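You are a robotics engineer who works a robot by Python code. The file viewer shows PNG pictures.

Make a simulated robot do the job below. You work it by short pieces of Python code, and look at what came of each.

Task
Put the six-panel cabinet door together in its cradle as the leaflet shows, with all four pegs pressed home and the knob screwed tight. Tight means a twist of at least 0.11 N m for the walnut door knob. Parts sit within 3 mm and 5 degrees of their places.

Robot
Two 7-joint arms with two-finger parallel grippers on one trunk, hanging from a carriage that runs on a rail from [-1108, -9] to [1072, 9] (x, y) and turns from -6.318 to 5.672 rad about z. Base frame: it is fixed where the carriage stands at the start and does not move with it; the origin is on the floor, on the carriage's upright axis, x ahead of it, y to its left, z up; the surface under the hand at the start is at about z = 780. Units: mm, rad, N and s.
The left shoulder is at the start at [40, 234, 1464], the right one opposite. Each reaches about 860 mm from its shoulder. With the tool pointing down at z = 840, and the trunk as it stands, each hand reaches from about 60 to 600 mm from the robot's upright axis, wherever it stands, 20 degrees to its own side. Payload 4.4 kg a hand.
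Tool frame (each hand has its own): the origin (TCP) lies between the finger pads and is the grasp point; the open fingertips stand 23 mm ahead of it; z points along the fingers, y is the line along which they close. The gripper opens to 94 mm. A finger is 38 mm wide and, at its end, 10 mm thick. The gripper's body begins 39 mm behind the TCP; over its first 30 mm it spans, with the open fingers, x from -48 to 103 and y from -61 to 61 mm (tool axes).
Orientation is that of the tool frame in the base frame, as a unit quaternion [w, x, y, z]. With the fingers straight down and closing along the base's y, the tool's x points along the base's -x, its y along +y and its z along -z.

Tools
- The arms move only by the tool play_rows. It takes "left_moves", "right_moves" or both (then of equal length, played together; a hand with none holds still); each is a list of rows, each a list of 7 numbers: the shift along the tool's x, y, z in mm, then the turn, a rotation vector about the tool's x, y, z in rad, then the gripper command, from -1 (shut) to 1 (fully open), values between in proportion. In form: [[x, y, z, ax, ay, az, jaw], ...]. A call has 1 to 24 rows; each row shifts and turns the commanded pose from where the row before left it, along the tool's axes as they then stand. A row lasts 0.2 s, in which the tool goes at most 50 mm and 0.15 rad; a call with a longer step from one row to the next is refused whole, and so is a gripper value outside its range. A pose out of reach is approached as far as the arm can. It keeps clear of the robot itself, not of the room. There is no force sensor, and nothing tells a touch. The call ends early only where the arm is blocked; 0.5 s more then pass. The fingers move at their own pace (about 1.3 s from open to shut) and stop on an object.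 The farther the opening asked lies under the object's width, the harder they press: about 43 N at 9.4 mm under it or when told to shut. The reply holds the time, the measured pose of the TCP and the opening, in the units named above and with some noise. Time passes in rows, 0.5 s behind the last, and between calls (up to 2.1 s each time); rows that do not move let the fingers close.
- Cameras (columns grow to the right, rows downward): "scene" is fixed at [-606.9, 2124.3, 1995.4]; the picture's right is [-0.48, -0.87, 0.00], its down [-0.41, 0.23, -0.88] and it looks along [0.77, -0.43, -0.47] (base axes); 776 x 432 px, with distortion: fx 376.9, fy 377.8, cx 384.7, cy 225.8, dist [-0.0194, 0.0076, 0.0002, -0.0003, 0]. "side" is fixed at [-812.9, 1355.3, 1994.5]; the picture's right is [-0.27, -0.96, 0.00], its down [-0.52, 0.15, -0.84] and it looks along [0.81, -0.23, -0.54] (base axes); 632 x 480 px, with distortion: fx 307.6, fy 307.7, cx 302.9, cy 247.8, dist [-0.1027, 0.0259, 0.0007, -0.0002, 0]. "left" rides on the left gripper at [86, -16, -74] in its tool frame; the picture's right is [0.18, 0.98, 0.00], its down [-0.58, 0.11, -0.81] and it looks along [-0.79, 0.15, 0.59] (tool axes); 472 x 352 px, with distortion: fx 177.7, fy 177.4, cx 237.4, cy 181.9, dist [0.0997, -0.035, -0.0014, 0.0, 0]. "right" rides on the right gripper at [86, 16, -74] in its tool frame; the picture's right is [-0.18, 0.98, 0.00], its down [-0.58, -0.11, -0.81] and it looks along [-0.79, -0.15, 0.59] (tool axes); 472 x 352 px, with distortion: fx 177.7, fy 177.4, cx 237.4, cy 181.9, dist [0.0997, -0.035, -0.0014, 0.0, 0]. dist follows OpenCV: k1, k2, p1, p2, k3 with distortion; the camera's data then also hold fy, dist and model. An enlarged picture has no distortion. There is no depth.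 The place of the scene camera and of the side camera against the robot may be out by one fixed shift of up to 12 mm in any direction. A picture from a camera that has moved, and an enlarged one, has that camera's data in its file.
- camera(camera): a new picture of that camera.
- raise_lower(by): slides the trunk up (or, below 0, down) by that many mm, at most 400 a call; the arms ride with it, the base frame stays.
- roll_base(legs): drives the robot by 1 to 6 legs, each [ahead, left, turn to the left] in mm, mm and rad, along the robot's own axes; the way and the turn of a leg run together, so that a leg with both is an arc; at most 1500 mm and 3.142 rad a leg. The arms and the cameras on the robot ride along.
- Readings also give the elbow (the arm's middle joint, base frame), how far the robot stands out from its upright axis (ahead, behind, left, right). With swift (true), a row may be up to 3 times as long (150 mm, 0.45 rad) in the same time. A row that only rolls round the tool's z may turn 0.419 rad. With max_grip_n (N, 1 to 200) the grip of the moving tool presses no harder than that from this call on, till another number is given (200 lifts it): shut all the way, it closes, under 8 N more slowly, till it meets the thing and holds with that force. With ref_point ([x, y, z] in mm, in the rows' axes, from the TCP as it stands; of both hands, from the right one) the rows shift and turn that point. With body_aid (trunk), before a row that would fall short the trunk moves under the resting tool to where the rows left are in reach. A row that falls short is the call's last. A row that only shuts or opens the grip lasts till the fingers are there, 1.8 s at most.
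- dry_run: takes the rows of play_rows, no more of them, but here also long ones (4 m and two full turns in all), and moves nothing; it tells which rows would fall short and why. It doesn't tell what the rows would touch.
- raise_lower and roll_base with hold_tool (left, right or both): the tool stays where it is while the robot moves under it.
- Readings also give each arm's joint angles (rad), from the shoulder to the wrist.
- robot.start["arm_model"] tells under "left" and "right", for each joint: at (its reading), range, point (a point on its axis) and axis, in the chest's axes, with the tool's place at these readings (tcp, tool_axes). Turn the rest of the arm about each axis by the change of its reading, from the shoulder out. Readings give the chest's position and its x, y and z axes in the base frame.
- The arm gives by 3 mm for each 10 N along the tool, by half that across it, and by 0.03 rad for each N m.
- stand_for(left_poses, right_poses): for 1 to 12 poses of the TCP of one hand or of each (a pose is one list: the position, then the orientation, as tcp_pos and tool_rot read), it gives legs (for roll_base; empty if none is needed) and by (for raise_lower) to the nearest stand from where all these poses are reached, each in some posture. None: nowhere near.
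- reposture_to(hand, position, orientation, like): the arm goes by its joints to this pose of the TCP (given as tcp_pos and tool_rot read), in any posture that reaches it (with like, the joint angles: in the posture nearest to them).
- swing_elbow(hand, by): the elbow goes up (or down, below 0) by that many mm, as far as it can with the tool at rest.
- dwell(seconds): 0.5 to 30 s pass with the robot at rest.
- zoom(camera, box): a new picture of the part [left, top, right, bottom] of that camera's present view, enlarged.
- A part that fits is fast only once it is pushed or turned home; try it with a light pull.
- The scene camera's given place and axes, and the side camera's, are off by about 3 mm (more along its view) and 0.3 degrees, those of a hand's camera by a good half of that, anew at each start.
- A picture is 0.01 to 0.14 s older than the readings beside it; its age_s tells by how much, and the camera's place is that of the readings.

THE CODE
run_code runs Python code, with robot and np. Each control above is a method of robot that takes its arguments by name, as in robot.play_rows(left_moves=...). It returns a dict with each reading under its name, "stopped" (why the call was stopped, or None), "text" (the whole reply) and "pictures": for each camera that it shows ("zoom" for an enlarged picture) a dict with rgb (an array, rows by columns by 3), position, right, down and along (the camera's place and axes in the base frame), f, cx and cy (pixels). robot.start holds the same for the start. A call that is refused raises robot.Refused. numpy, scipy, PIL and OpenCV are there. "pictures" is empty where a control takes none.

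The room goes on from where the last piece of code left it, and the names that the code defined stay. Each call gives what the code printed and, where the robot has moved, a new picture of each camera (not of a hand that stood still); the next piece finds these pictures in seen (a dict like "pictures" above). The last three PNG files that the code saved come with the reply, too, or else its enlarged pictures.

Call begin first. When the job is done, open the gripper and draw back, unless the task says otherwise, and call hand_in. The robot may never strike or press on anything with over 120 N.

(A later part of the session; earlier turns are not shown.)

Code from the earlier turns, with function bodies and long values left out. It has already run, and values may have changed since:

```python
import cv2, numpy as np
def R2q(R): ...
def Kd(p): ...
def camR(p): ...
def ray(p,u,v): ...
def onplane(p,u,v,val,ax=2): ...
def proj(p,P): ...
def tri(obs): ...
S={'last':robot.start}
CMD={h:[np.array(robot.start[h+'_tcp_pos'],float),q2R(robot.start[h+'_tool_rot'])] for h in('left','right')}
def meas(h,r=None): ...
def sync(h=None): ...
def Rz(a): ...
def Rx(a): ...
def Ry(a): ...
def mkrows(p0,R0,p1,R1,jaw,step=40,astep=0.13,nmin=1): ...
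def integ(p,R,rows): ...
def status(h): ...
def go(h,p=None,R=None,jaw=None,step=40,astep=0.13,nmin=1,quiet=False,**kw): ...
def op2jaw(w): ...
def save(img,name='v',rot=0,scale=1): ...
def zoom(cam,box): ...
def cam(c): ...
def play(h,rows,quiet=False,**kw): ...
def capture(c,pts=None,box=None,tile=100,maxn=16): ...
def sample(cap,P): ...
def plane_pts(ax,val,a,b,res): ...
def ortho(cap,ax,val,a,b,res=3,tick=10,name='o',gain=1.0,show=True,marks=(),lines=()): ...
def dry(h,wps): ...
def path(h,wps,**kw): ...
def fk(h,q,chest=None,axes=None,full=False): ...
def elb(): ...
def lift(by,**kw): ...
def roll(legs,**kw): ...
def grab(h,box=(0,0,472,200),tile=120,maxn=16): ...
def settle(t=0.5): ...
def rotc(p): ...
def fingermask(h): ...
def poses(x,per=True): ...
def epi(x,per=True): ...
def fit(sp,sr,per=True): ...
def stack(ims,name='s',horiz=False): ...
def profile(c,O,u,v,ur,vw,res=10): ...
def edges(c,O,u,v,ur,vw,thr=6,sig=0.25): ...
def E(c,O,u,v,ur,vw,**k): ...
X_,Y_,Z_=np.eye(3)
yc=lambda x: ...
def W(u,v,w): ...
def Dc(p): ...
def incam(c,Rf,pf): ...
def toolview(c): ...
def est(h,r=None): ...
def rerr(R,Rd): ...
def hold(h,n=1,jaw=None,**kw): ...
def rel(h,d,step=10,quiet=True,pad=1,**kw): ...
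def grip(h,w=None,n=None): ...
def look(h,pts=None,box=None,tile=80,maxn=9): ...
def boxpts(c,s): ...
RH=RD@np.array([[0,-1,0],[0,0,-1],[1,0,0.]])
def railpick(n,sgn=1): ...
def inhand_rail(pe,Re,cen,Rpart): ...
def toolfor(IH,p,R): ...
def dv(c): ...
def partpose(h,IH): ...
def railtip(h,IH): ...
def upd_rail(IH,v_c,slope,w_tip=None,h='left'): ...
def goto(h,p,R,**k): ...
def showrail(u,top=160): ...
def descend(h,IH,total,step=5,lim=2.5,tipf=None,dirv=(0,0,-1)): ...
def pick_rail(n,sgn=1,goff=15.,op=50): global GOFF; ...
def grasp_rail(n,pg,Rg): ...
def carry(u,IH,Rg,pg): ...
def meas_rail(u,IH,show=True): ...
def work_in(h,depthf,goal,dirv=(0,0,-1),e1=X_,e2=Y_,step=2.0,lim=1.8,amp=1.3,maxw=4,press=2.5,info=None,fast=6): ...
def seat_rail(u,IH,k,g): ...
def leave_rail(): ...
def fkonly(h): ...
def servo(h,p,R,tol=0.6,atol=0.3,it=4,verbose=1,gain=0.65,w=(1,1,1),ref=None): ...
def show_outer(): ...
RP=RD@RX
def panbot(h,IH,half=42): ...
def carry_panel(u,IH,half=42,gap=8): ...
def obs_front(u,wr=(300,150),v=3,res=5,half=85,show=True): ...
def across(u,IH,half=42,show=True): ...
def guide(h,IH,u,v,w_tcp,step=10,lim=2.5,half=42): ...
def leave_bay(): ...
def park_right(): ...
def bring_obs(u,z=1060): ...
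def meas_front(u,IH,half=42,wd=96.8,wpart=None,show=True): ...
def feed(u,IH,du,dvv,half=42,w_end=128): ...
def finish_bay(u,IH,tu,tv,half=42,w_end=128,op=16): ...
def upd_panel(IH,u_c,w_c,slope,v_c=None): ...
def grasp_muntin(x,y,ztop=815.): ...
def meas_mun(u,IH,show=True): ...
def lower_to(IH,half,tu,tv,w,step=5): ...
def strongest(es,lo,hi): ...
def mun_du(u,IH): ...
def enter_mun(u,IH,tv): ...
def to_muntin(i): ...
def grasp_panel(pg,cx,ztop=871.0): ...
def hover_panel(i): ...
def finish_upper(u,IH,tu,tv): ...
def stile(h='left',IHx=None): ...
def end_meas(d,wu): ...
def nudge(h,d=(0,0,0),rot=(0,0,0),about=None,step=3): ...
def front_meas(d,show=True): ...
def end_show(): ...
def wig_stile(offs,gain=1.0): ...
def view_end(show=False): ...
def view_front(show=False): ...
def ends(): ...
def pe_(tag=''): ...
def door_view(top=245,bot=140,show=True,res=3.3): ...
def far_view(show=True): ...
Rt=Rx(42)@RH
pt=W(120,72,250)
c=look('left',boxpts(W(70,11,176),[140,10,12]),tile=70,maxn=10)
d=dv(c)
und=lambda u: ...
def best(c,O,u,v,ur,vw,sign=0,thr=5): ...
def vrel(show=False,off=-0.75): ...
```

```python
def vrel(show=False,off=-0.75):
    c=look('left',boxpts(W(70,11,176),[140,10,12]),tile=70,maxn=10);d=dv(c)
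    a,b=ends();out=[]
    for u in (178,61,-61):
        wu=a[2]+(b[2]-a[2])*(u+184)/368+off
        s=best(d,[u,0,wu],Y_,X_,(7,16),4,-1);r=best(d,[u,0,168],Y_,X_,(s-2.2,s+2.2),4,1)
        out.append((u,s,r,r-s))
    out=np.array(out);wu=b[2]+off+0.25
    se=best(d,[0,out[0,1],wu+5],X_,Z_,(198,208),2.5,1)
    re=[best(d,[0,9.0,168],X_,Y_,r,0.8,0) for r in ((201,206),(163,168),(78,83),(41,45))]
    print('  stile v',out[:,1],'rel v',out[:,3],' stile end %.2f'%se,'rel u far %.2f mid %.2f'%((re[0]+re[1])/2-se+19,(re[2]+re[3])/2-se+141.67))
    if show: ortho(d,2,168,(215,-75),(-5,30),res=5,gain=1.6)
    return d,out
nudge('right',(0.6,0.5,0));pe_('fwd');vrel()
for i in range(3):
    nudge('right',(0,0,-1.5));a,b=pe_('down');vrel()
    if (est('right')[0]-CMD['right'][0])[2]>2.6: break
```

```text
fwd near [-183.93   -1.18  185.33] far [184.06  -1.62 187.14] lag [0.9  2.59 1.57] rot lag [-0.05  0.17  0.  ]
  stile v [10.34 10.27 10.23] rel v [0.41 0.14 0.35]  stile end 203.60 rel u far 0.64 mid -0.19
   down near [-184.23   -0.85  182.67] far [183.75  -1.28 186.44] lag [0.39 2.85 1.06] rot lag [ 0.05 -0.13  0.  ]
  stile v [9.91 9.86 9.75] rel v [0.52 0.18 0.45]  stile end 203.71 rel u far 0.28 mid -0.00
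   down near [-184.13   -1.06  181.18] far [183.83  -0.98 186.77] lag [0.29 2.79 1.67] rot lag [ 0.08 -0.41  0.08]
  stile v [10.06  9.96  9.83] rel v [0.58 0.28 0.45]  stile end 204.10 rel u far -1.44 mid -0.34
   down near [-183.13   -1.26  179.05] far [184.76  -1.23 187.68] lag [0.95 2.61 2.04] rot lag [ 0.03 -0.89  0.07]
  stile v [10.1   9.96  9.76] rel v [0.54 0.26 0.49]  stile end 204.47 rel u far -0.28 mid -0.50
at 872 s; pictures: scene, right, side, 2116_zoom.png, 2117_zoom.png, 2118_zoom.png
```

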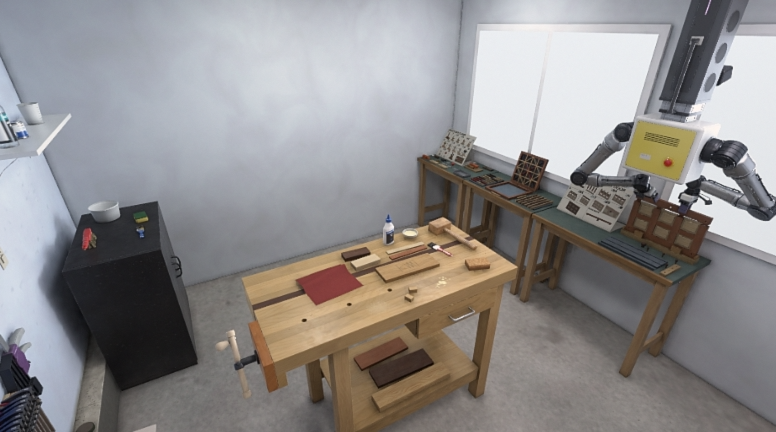

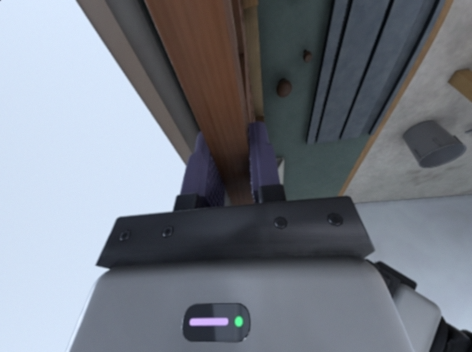

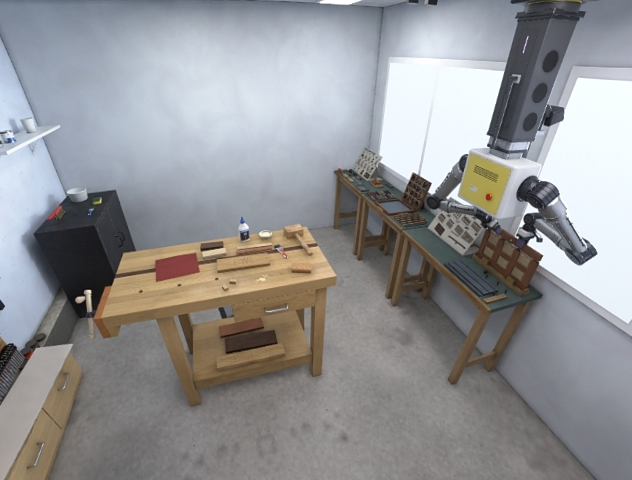

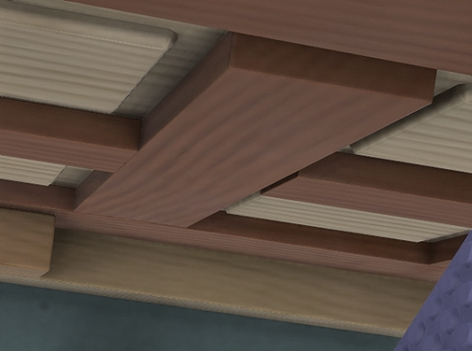

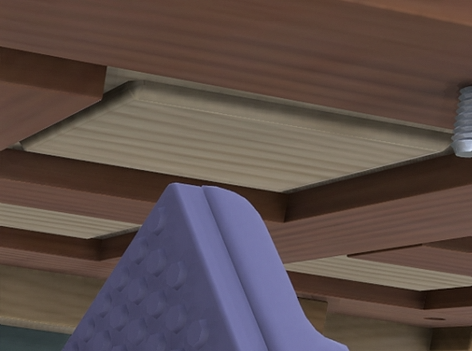

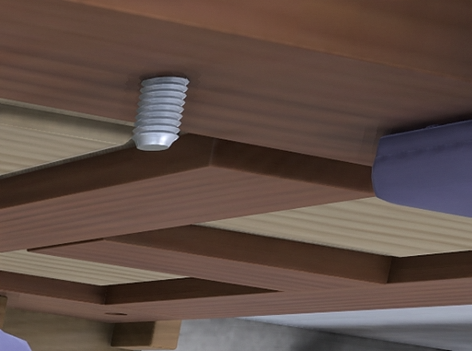

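```python
def wat(u):
    a,b=ends();return a[2]+(b[2]-a[2])*(u+184)/368
def urel(show=False,off=-0.75):
    c=look('left',boxpts(W(70,11,176),[140,10,12]),tile=70,maxn=10);d=dv(c);out=[]
    a,b=ends();wf=lambda u:a[2]+(b[2]-a[2])*(u+184)/368+off
    for u in (178,61,-61):
        s=best(d,[u,0,wf(u)],Y_,X_,(7,16),4,-1);r=best(d,[u,0,168],Y_,X_,(s-2.2,s+2.2),4,1);out.append((u,s,r,r-s))
    out=np.array(out)
    se=best(d,[0,out[0,1],wf(203)+6],X_,Z_,(198,208),3,1);du=se-203
    f=[best(d,[0,out[0,2]-1.8,168],X_,Y_,(x+du-2.2,x+du+2.2),1.2,s) for x,s in ((203,1),(165,0))]
    m=[best(d,[0,out[1,2]-1.8,168],X_,Y_,(x+du-2.2,x+du+2.2),1.2,s,thr=3) for x,s in ((80.3,1),(42.3,-1),(-42.3,1))]
    print('  rel v',out[:,3],' stile end %.2f'%se,'rel u far',np.array(f)-du-[203,165],'mid',np.array(m[:2])-du-[80.33,42.33],'-61 %.2f'%(m[2]-du+42.33))
    if show: ortho(d,2,168,(215,-75),(-5,30),res=5,gain=1.6)
    return d
urel()
# unload, keep the tilt
nudge('right',(0,0,3.2),rot=(0,-0.8,0));a,b=pe_('unl');print(wat(61));urel()
nudge('right',(-1.2,0.3,0));a,b=pe_('shift');print(wat(61));urel()
nudge('right',(-1.0,0,0));a,b=pe_('shift');print(wat(61));d=urel(True)
```

```text
rel v [0.54 0.27 0.48]  stile end 204.44 rel u far [-0.43 -0.49] mid [-0.96 -0.01] -61 -1.97
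   unl near [-184.38   -2.26  181.34] far [183.56  -1.92 187.96] lag [-0.07  1.74  0.47] rot lag [-0.02  0.23  0.12]
185.74741990217905
  rel v [0.68 0.31 0.48]  stile end 203.48 rel u far [0.38 0.79] mid [ 0.38 -1.97] -61 -1.53
   shift near [-185.11   -1.13  181.28] far [182.81  -0.98 189.28] lag [0.25 2.5  0.86] rot lag [-0.02  0.01  0.09]
186.60717835129773
  rel v [0.41 0.12 0.35]  stile end 202.13 rel u far [0.79 1.14] mid [  nan -1.73] -61 -1.28
   shift near [-186.47   -1.27  181.62] far [181.46  -1.07 188.97] lag [-0.05  2.35  0.99] rot lag [0.01 0.11 0.1 ]
186.5149382652967
  rel v [0.52 0.23 0.41]  stile end 201.07 rel u far [ 0.82 -1.82] mid [  nan -1.81] -61 -1.61
at 875 s; pictures: scene, right, side, o_124.png
```

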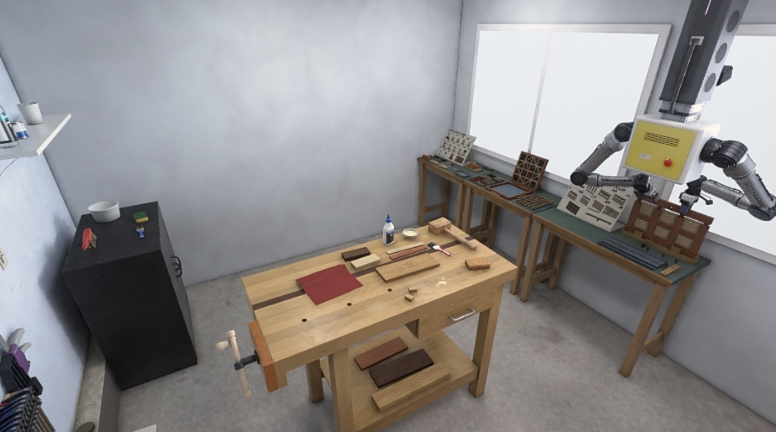

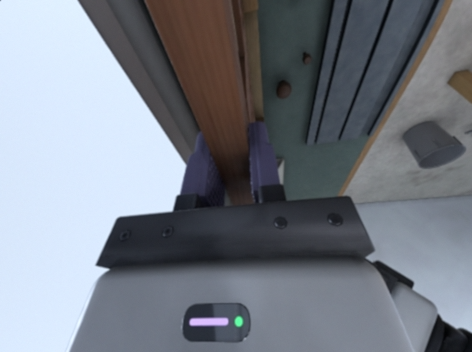

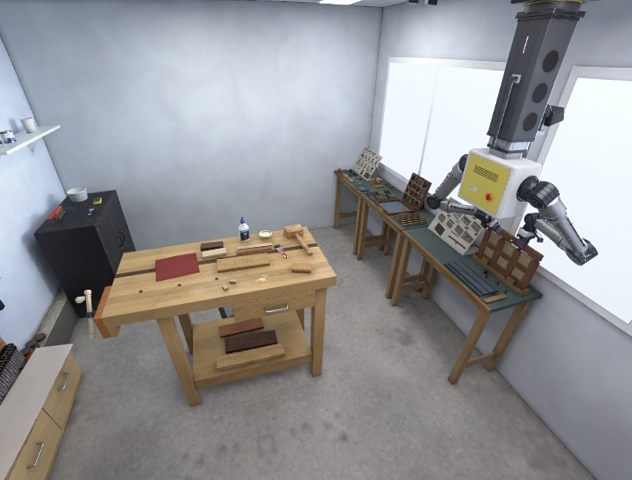

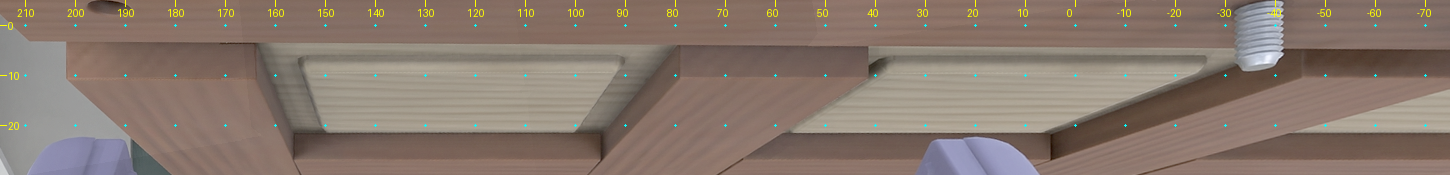

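```python
nudge('right',(1.8,0.4,0));pe_('centre')
Rt=Rx(5)@RH
pt=np.array([325,-105,1050.])
ok=path('left',[(np.array([420,-150,1090.]),Rx(20)@RH),(pt,Rt)])
status('left');pe_()
c=look('left',boxpts(W(0,0,170),[212,12,55]),tile=78,maxn=14);d=dv(c);print(d['pos'])
ortho(d,1,11,(215,-215),(240,60),res=3.3,gain=1.6)
```

```text
centre near [-185.45   -0.98  182.81] far [182.49  -0.89 189.32] lag [-0.73  2.24  1.9 ] rot lag [-0.03  0.24  0.08]
left t 877.0 p [ 324.1 -106.7 1047.5] err [-0.9 -1.7 -2.5] rot err(deg) [-0.02  0.08  0.03] open 93.5 J [-0.26  0.35 -1.52  1.83 -1.73 -1.54 -1.47] stop None
left t 877.0 p [ 324.1 -106.7 1047.5] err [-0.9 -1.7 -2.5] rot err(deg) [-0.02  0.08  0.03] open 93.5 J [-0.26  0.35 -1.52  1.83 -1.73 -1.54 -1.47] stop None
    near [-184.72   -1.66  182.44] far [183.2   -1.22 189.99] lag [-0.12  1.66  1.87] rot lag [-0.01  0.08  0.14]
[ 25.84 274.83 288.66]
at 877 s; pictures: scene, left, side, o_125.png
```

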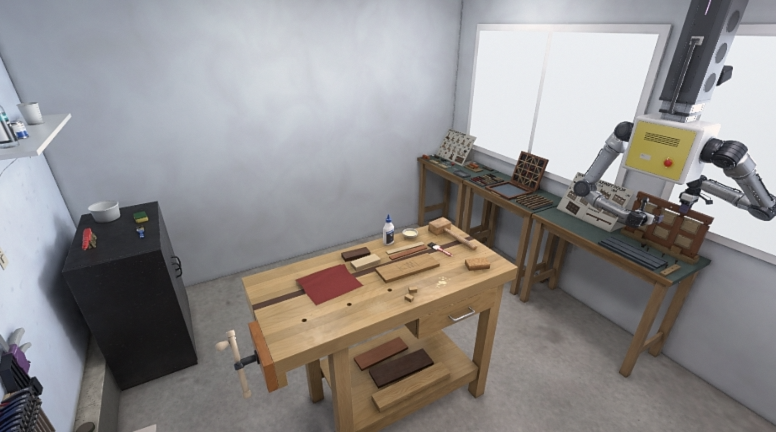

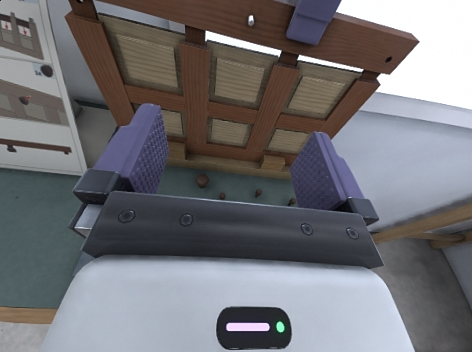

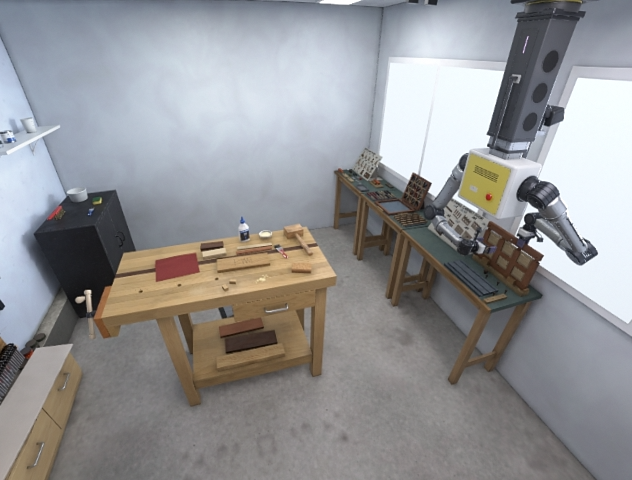

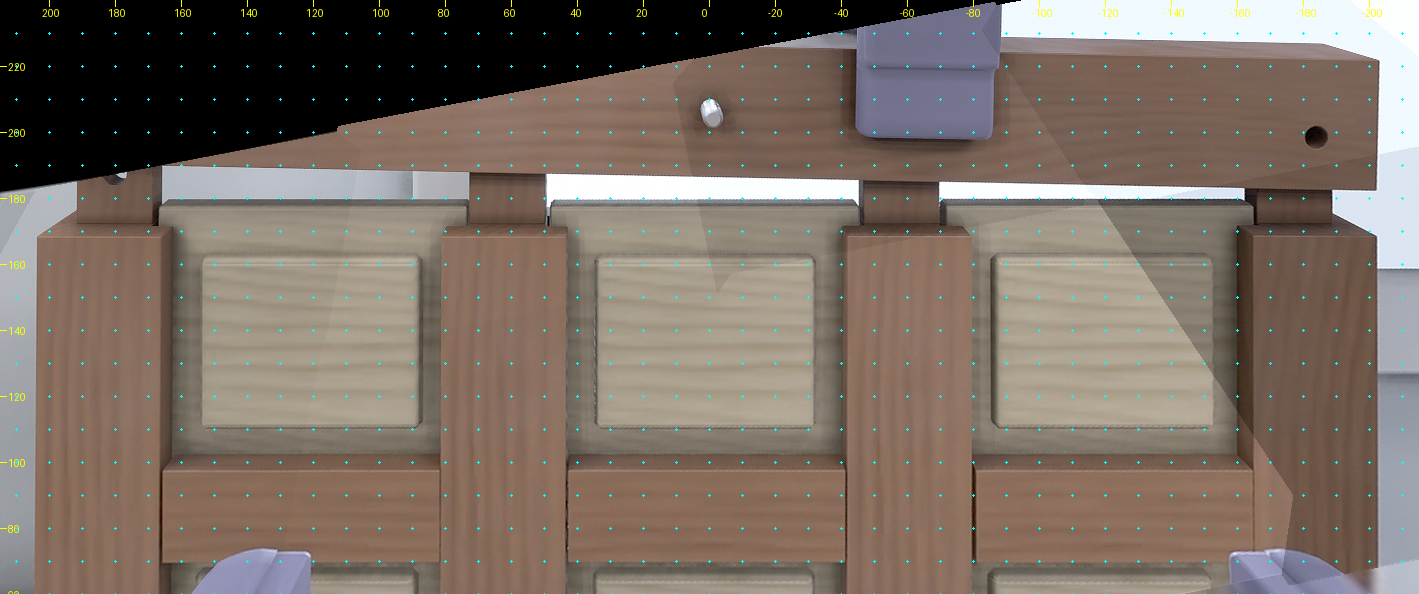

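```python
Rt=Ry(-10)@Rx(3)@RH
pt=np.array([325,-100,1030.])
ok=path('left',[(pt,Rt)])
pe_()
def front(show=True):
    c=look('left',boxpts(W(0,0,185),[212,12,35]),tile=78,maxn=14);d=dv(c);print(d['pos'])
    if show: ortho(d,1,10,(215,-215),(240,120),res=3.3,gain=1.6)
    a,b=ends()
    print('stile ends',E(d,[0,10,b[2]+8],X_,Z_,(197,210),3,thr=15),E(d,[0,10,a[2]+8],X_,Z_,(-210,-197),3,thr=15))
    print('stile holes',E(d,[0,10,b[2]+16],X_,Z_,(177,190),0.5,thr=15),E(d,[0,10,a[2]+16],X_,Z_,(-190,-177),0.5,thr=15))
    for u in (184,61,-61,-184):
        print(u,'rail',E(d,[0,10,164],X_,Z_,(u-23,u+23),2,thr=14),'\n     tenon',E(d,[0,3,176.5],X_,Z_,(u-15,u+15),1,thr=14))
    return d
d=front()
```

```text
left t 877.8 p [ 323.4 -102.1 1028.9] err [-1.6 -2.1 -1.1] rot err(deg) [ 0.42 -0.15  0.15] open 93.5 J [-0.26  0.34 -1.51  1.73 -1.76 -1.56 -1.57] stop None
    near [-184.89   -1.24  182.35] far [183.03  -0.77 189.9 ] lag [-0.29  2.05  1.78] rot lag [0.05 0.08 0.14]
[ 10.2  282.2  267.74]
stile ends 203.28(112) 205.36(-21) 207.67(20) -203.52(-297)
stile holes  -188.41(-45) -181.49(86)
184 rail 162.38(-16) 166.45(28) 204.29(139) 
     tenon 169.65(-197) 172.93(20) 196.48(157)
61 rail 39.48(-15) 42.31(33) 42.98(-21) 81.12(-23) 83.39(15) 
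     tenon 47.75(79) 49.25(-212) 49.86(-124) 73.82(58)
-61 rail -80.23(14) -42.33(-28) 
     tenon -73.75(79) -72.87(-311) -49.45(-18) -48.91(23) -48.00(314) -46.99(-76)
-184 rail -203.45(-298) -165.74(-43) 
     tenon -195.62(-330) -172.00(-22)
at 878 s; pictures: scene, left, side, o_126.png
```

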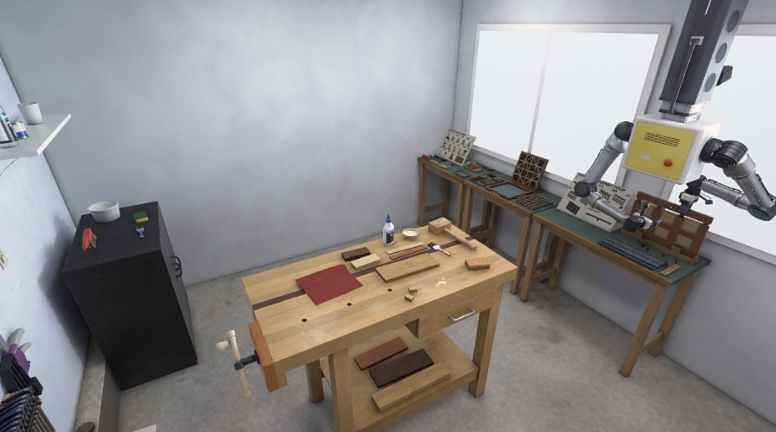

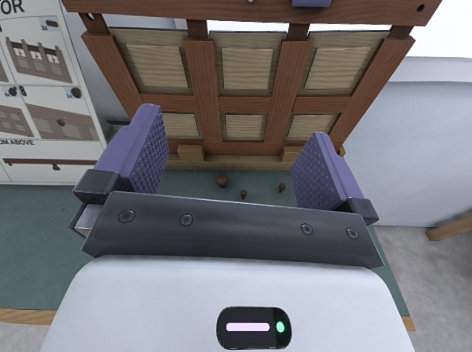

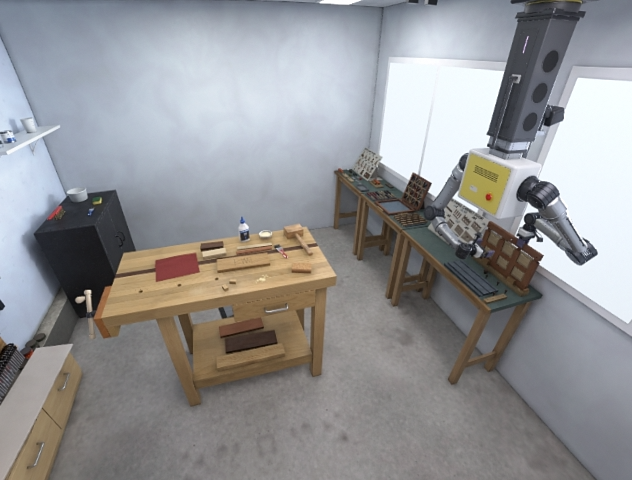

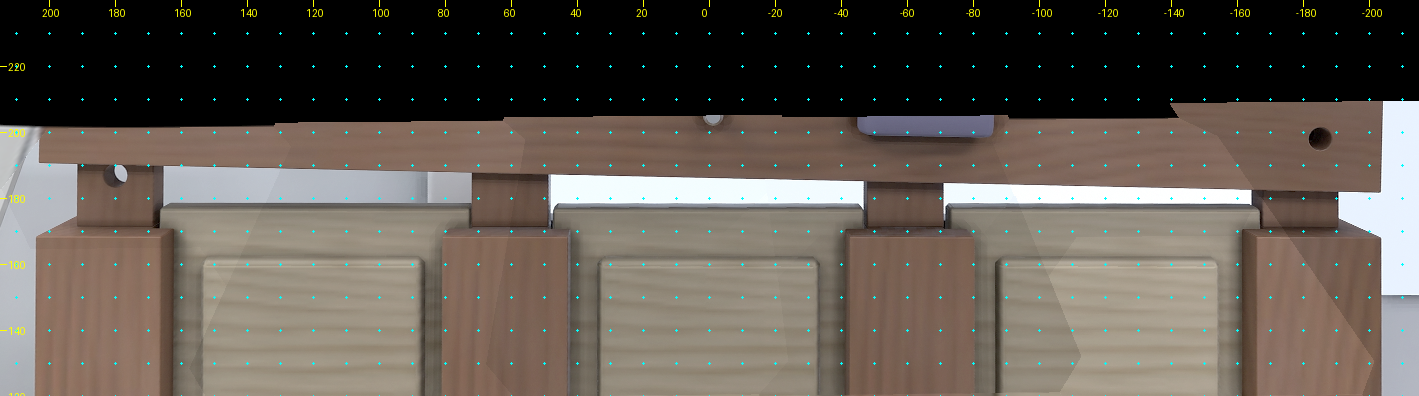

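```python
Rt=Rx(42)@RH;pt=W(120,72,250)
ok=path('left',[(np.array([420,-150,1090.]),Rx(20)@RH),(pt+np.array([0,40,0]),Rt),(pt,Rt)],quiet=True)
def urel(show=False,off=-0.75):
    c=look('left',boxpts(W(100,11,176),[110,10,12]),tile=70,maxn=10);d=dv(c);out=[]
    a,b=ends();wf=lambda u:a[2]+(b[2]-a[2])*(u+184)/368+off
    for u in (178,61):
        s=best(d,[u,0,wf(u)],Y_,X_,(7,16),4,-1);r=best(d,[u,0,168],Y_,X_,(s-2.2,s+2.2),4,1);out.append((u,s,r,r-s))
    out=np.array(out)
    se=best(d,[0,out[0,1],wf(203)+6],X_,Z_,(198,208),3,1);du=se-203
    f=best(d,[0,out[0,2]-1.8,168],X_,Y_,(203+du-2.5,203+du+2.5),1.2,1)-du-203
    m=best(d,[0,out[1,2]-1.8,168],X_,Y_,(42.3+du-2.5,42.3+du+2.5),1.2,1)-du-42.33
    print('     stile v',out[:,1],'rel v',out[:,3],' stile end %.2f rel u far %.2f mid %.2f  w61 %.1f'%(se,f,m,wf(61)-off))
    if show: ortho(d,2,168,(215,-5),(-5,30),res=6,gain=1.6)
    return out[1,3],out[0,3],m,f
pe_();urel()
nudge('right',(0.7,0.9,0));pe_();r=urel(True)
```

```text
near [-185.6    -1.71  182.02] far [182.31  -1.39 189.77] lag [-1.02  1.56  1.52] rot lag [0.   0.05 0.12]
     stile v [10.39 10.26] rel v [0.67 0.44]  stile end 202.50 rel u far 0.46 mid -0.06  w61 187.2
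    near [-185.29   -1.18  181.84] far [182.63  -0.48 189.36] lag [-1.38  1.32  1.27] rot lag [-0.01  0.08  0.18]
     stile v [10.69 10.69] rel v [0.56 0.07]  stile end 202.85 rel u far 0.32 mid 0.66  w61 186.8
at 880 s; pictures: scene, left, side, o_127.png
```

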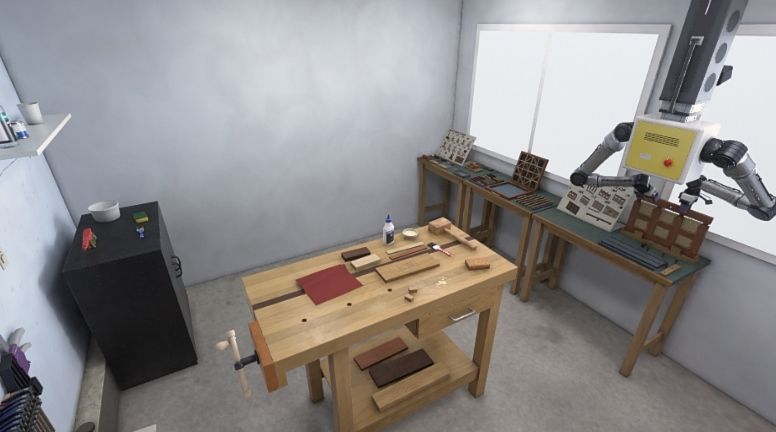

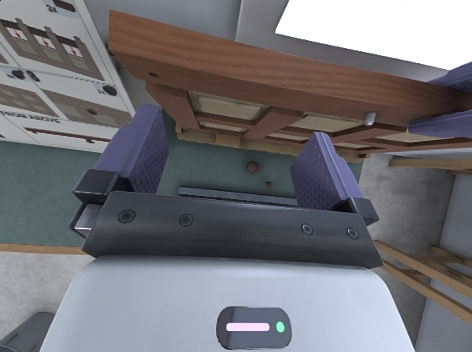

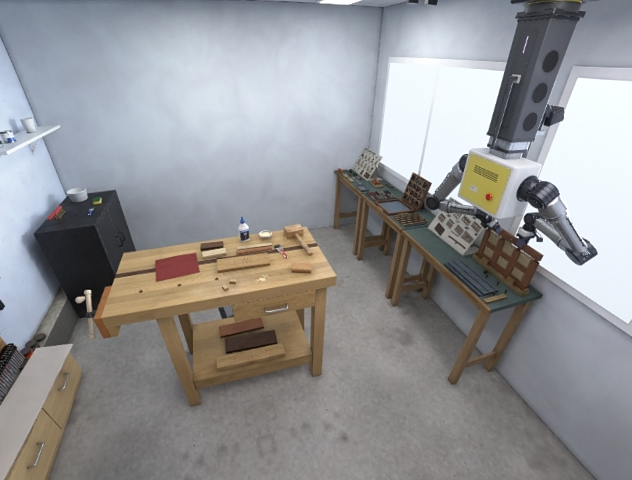

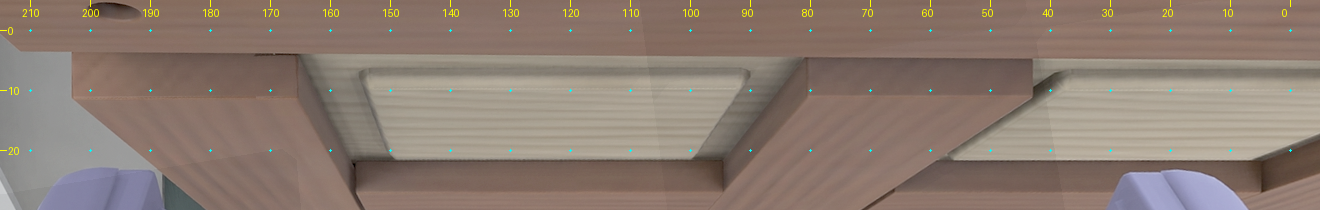

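```python
nudge('right',(0.4,0.5,0));pe_();r=urel()
for i in range(4):
    nudge('right',(0,0,-1.3));a,b=pe_('down');r=urel()
    if rerr(est('right')[1],CMD['right'][1])[1]<-0.5: break
```

```text
near [-184.78   -0.59  182.17] far [183.14  -0.17 189.67] lag [-1.28  1.37  1.59] rot lag [-0.08  0.09  0.13]
     stile v [11.21 11.27] rel v [-0.21 -0.5 ]  stile end 203.10 rel u far 0.02 mid -0.83  w61 187.2
   down near [-184.25   -0.75  181.32] far [183.64  -0.45 190.25] lag [-0.91  1.17  2.5 ] rot lag [-0.08 -0.14  0.11]
     stile v [10.99 10.89] rel v [ 0.07 -0.27]  stile end 203.28 rel u far -0.10 mid -0.02  w61 187.3
   down near [-183.53   -0.83  181.45] far [184.35  -0.31 190.63] lag [-0.22  1.19  4.02] rot lag [-0.11 -0.18  0.15]
     stile v [11.77 11.64] rel v [-0.15 -0.48]  stile end 203.49 rel u far -0.42 mid -0.10  w61 187.6
   down near [-184.31   -0.92  181.17] far [183.55  -0.62 190.99] lag [-1.07  1.04  5.25] rot lag [-0.12 -0.27  0.11]
     stile v [11.48 11.35] rel v [ 0.12 -0.19]  stile end 203.24 rel u far -0.12 mid 0.20  w61 187.7
   down near [-184.73   -1.38  174.65] far [183.01  -1.48 188.57] lag [-1.95  0.39  1.37] rot lag [-0.05 -0.91  0.05]
     stile v [10.69 10.79] rel v [ 0.44 -0.17]  stile end 203.74 rel u far -0.50 mid -0.23  w61 183.9
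at 883 s; pictures: scene, right, side, 2266_zoom.png, 2267_zoom.png, 2268_zoom.png
```

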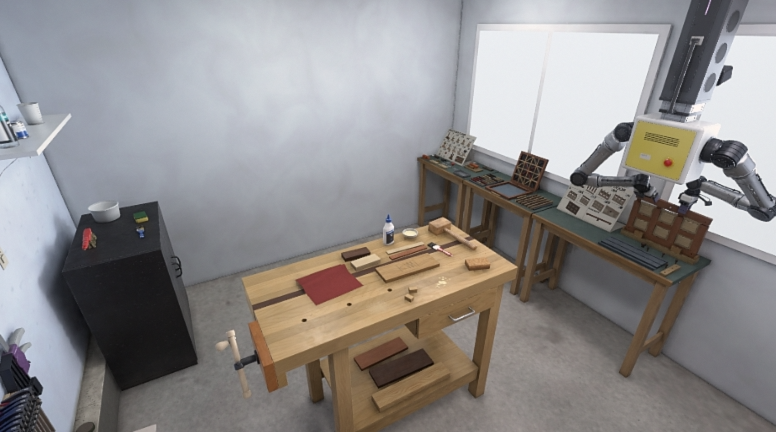

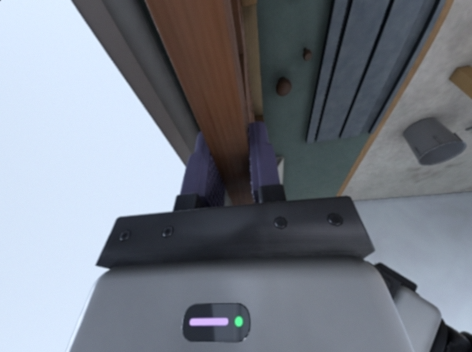

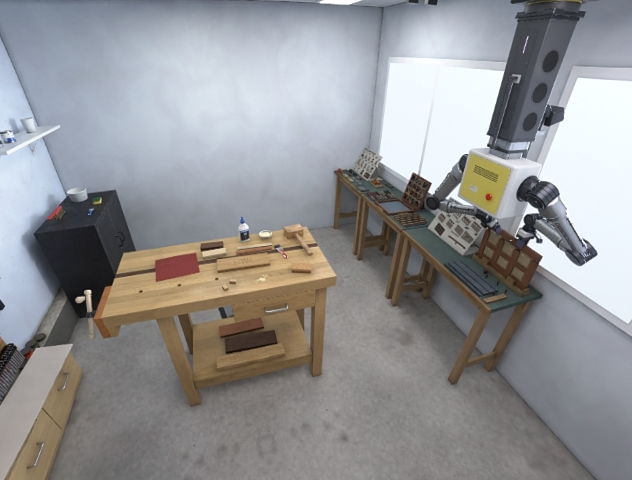

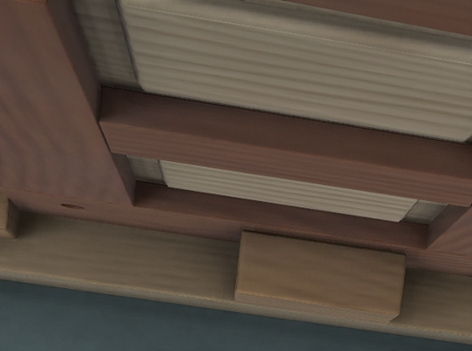

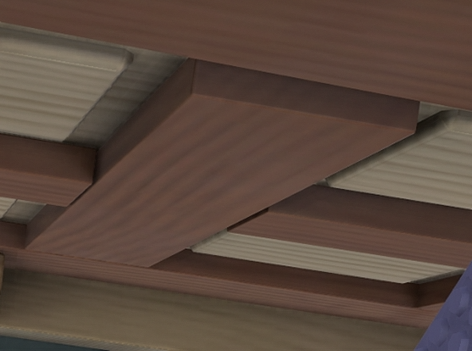

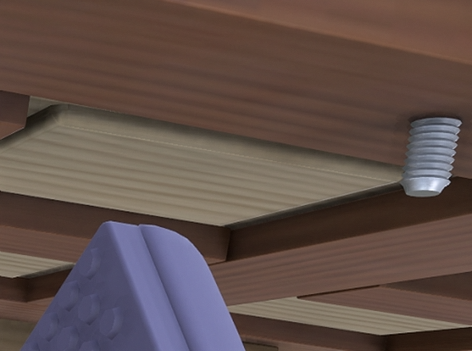

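```python
nudge('right',(0,0,2.5),rot=(0,0.8,0));pe_();print(wat(61),wat(-61))
urel()
grip('left',0)
way=[(np.array([470,-230,1140.]),Rx(50)@RH),(np.array([470,-270,1150.]),RP),(W(85,0,275),RP)]
ok=path('left',way)
status('left');pe_();print(elb('left') if True else '')
```

```text
near [-184.35   -1.37  179.14] far [183.57  -1.49 186.9 ] lag [-0.87  0.48  1.34] rot lag [-0.16 -0.75  0.05]
184.30891521231266 181.73601304125427
     stile v [10.9  10.98] rel v [ 0.34 -0.25]  stile end 204.74 rel u far -1.25 mid -0.72  w61 184.3
left opening 0.1
DRY 5 rows: left hand would fall short: row 1, 2, 3, 4 (row 1: joint 4 at its end (1 is at the shoulder); short by 33.0 mm and 0.087 rad; another posture of the arm reaches the last pose; with body_aid the robot looks for a place from which the rows are in reach)
left t 886.0 p [ 432.5 -241.8 1098.3] err [-1.23 -0.72 -2.2 ] rot err(deg) [ 0.27 -0.17  0.12] open 0.1 J [-0.07  0.62 -1.17  2.43 -0.62 -1.54 -1.96] stop None
    near [-184.94   -1.24  179.31] far [182.99  -1.36 186.67] lag [-1.41  0.59  1.38] rot lag [-0.15 -0.69  0.05]
Traceback (most recent call last):
  File "code116", line 6, in <module>
    status('left');pe_();print(elb('left') if True else '')
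                               ~~~^^^^^^^^
TypeError: elb() takes 0 positional arguments but 1 was given
at 886 s; pictures: scene, left, side, 2277_zoom.png, 2278_zoom.png, 2279_zoom.png
```

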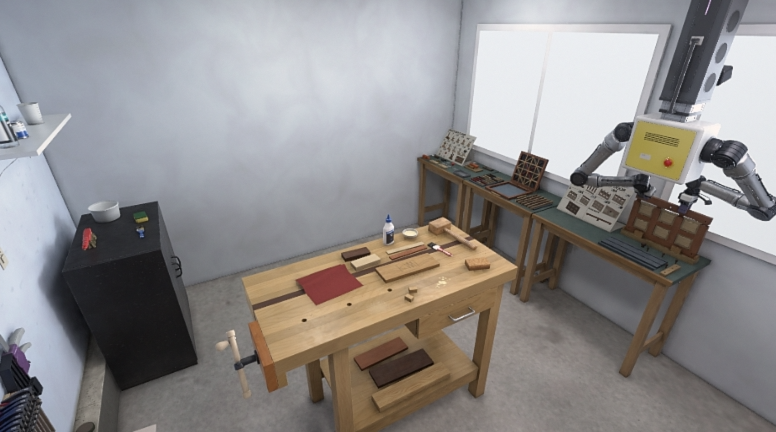

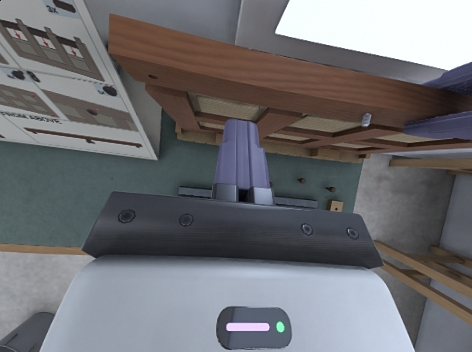

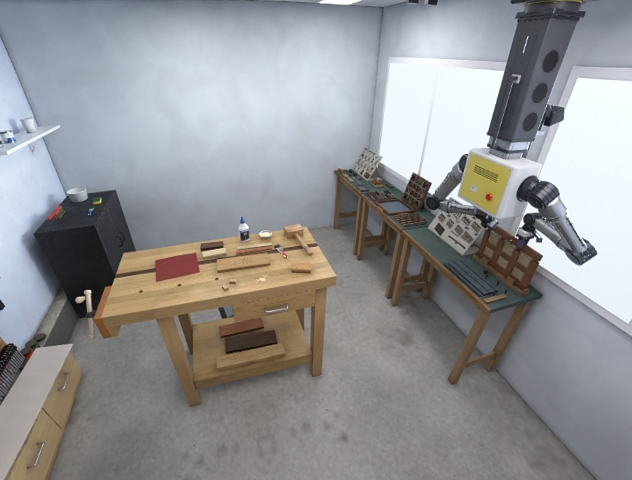

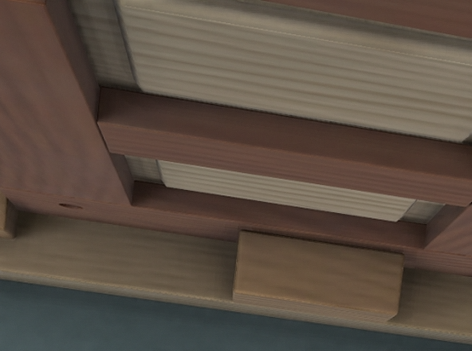

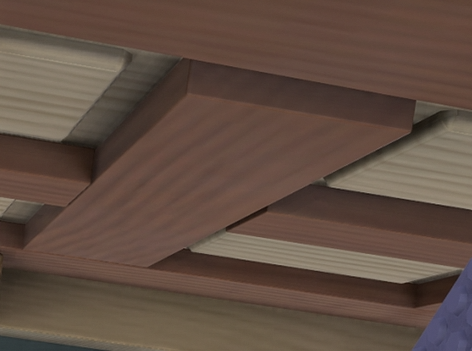

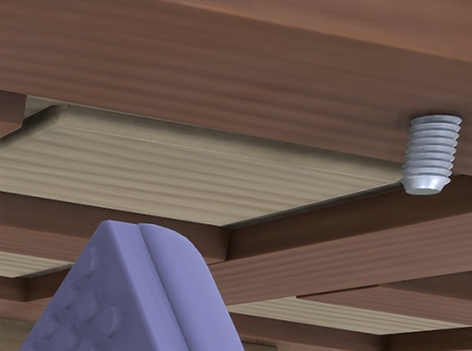

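```python
cands={'a':[(np.array([436,-275,1112.]),Rx(42)@RH),(np.array([436,-314,1116.]),Rx(60)@RH),(np.array([430,-314,1116.]),RP),(W(85,0,262),RP)],
'b':[(np.array([436,-275,1112.]),Rx(42)@RH),(W(100,0,264),Rx(55)@RH)],
'c':[(np.array([436,-275,1112.]),Rx(42)@RH),(W(100,0,264),Rx(70)@RH)],
'd':[(np.array([436,-275,1112.]),Rx(42)@RH),(W(100,0,264),Rx(55)@RH),(W(100,0,264),Ry(15)@RP)],
'e':[(np.array([436,-275,1112.]),Rx(42)@RH),(W(100,0,264),Rx(55)@RH),(W(100,0,264),Rx(-20)@RP)]}
for k,w in cands.items(): print(k,dry('left',w))
print(S['last']['chest_position'] if 'chest_position' in S['last'] else [k for k in S['last'] if 'chest' in k])
```

```text
a True
b True
c True
d True
e True
['chest position', 'chest axes']
at 886 s; pictures: scene, side
```

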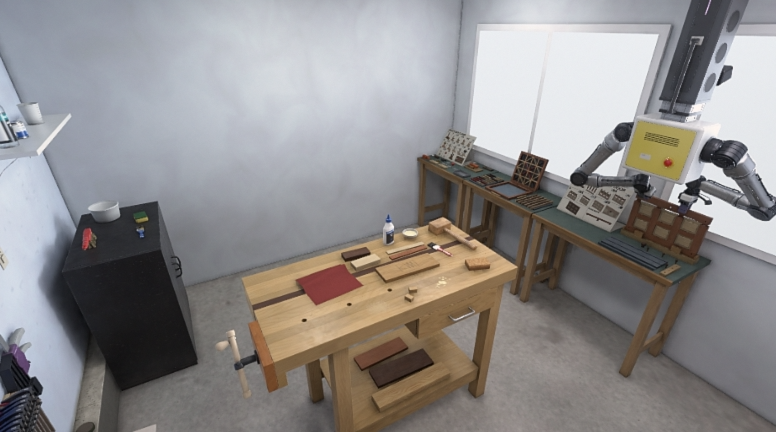

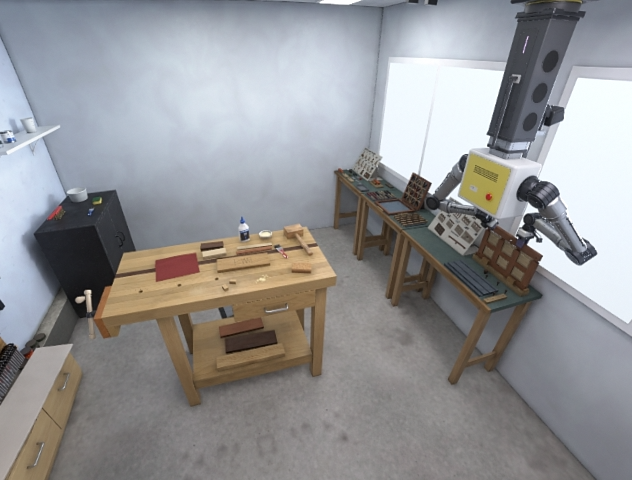

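```python
way=[(np.array([436,-275,1114.]),Rx(42)@RH),(np.array([436,-314,1121.]),Rx(60)@RH),(np.array([432,-314,1121.]),RP),(W(85,0,262),RP)]
ok=path('left',way,step=20,astep=0.1)
servo('left',W(85,0,256),RP);pe_();print(wat(61),wat(-61));elb()
```

```text
left t 894.0 p [ 398.5 -315.2 1109.9] err [-0.85 -1.82 -2.6 ] rot err(deg) [ 0.34 -0.23 -0.14] open 0.1 J [ 0.87  0.58 -1.5   2.19  0.92 -1.65 -0.01] stop None
left servo it 4 at [ 400.14 -312.45 1106.33] err [ 0.79  0.93 -0.17] ref err [ 0.79  0.93 -0.17] rot [ 0.22  0.13 -0.06] open 0.1
    near [-184.95   -1.07  180.09] far [183.05  -1.07 180.99] lag [-0.72  0.84  0.03] rot lag [-0.2   0.31  0.07]
180.68623180322166 180.38686619573045
elbows [727.1, -285.8, 1265.9] [-70.5, -274.0, 1223.4] out [383.0, 94.0, 482.0, 449.0] chest [307.1, 2.4, 1477.9] trunk [-695.0, 75.0]
at 896 s; pictures: scene, left, side
```

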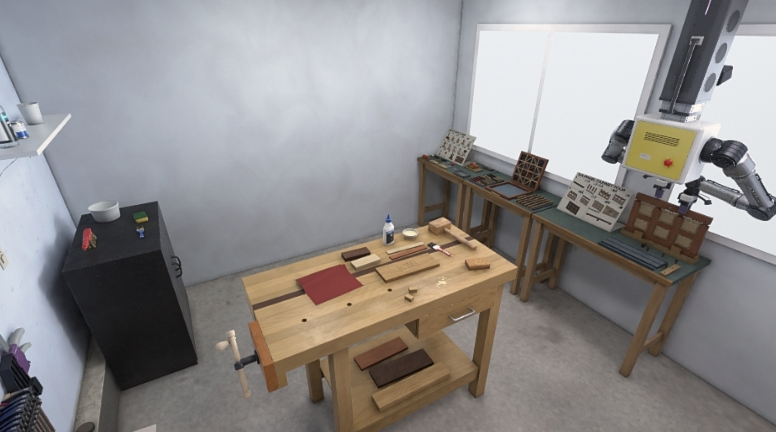

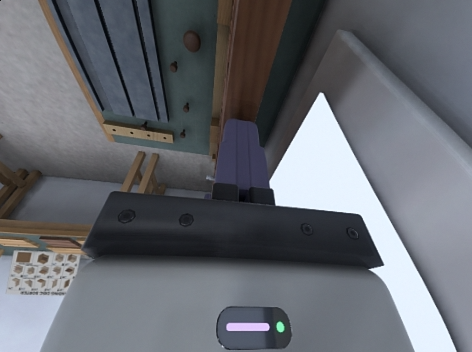

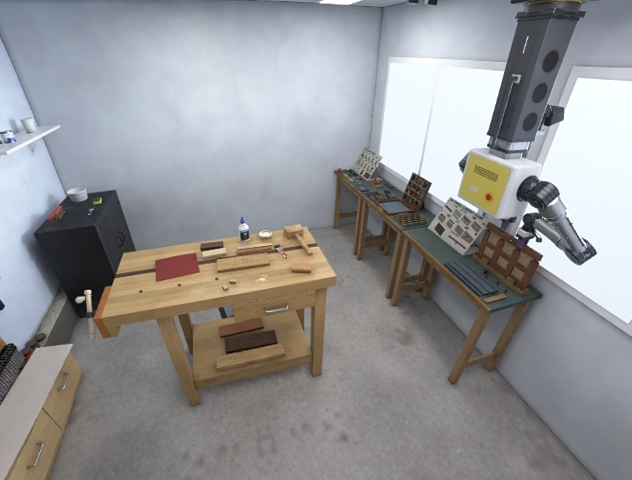

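```python
for i in range(8):
    nudge('right',(0,0,-2.0));a,b=pe_('down')
    lag=(est('right')[0]-CMD['right'][0])[2]
    if rerr(est('right')[1],CMD['right'][1])[1]<-0.6 or lag>3.5: break
```

```text
down near [-184.84   -0.16  177.86] far [183.16   0.03 178.86] lag [-0.64  1.76 -0.16] rot lag [-0.11  0.3   0.1 ]
   down near [-184.87   -0.56  175.59] far [183.13  -0.48 176.57] lag [-0.66  1.35 -0.44] rot lag [-0.17  0.3   0.08]
   down near [-185.15   -0.33  173.91] far [182.84  -0.73 174.86] lag [-0.94  1.42 -0.13] rot lag [-0.16  0.31  0.01]
   down near [-185.65   -0.17  171.89] far [182.35  -0.62 172.71] lag [-1.42  1.53 -0.19] rot lag [-0.12  0.33 -0.  ]
   down near [-185.5    -0.16  169.79] far [182.49  -0.56 170.73] lag [-1.29  1.58 -0.25] rot lag [-0.15  0.31  0.01]
   down near [-185.28   -0.5   168.8 ] far [182.72   0.02 167.95] lag [-0.87  1.57  0.16] rot lag [-0.19  0.59  0.15]
   down near [-185.69   -0.49  168.6 ] far [182.3   -0.18 167.32] lag [-1.25  1.43  1.83] rot lag [-0.07  0.65  0.12]
   down near [-184.99   -0.56  168.9 ] far [183.01  -0.74 167.99] lag [-0.58  1.14  4.24] rot lag [0.02 0.6  0.04]
at 901 s; pictures: scene, right, side
```

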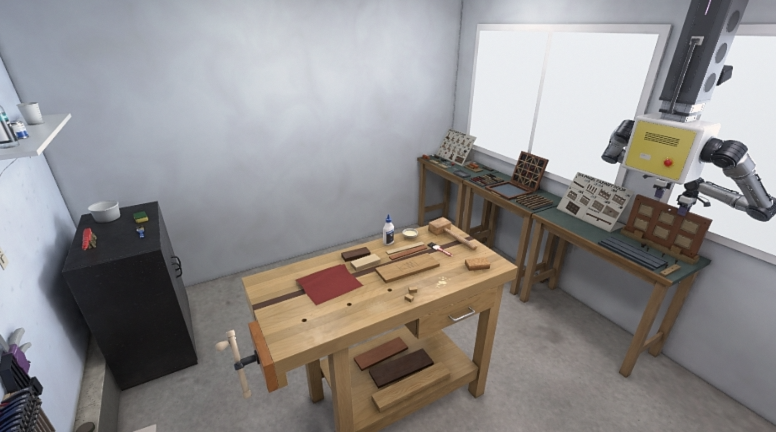

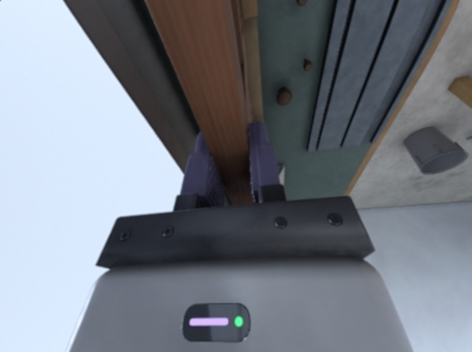

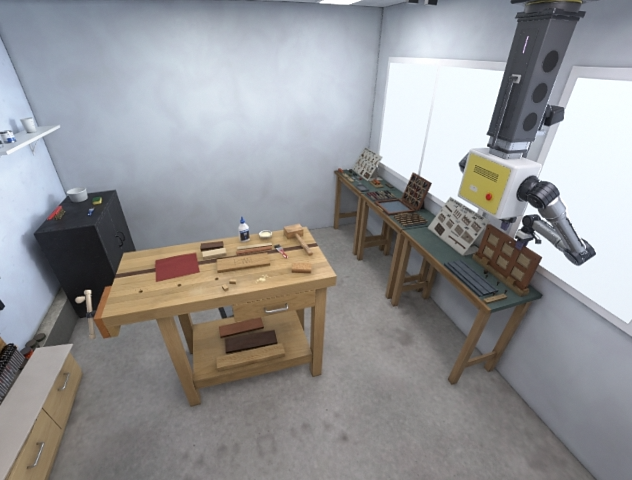

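```python
nudge('right',(0,0,4.0),rot=(0,0.5,0));pe_('unloaded')
grip('right',60)
rel('right',(0,0,45),step=15)
way=[(W(100,0,266),RP),(np.array([436,-314,1116.]),Rx(60)@RH),(np.array([436,-275,1110.]),Rx(42)@RH),(np.array([425,-190,1085.]),Rx(25)@RH),(np.array([325,-95,1055.]),Ry(-10)@Rx(3)@RH)]
ok=path('left',way,step=25,astep=0.1)
grip('left',94)
c=look('left',boxpts(W(0,0,150),[212,12,62]),tile=85,maxn=14);d=dv(c);print(d['pos'])
ortho(d,1,11,(215,-215),(225,60),res=3.3,gain=1.6)
```

```text
unloaded near [-185.69   -0.55  168.56] far [182.31  -0.96 167.39] lag [-1.25  1.07 -0.18] rot lag [0.02 0.14 0.01]
right opening 60.0
left t 911.5 p [ 326.   -96.9 1051.7] err [ 1.  -1.9 -3.3] rot err(deg) [0.26 0.03 0.08] open 0.1 J [ 0.07  0.3  -1.95  1.82 -1.53 -1.94 -1.66] stop None
left opening 93.8
[ 12.59 287.13 291.7 ]
at 914 s; pictures: scene, right, left, side, o_128.png
```

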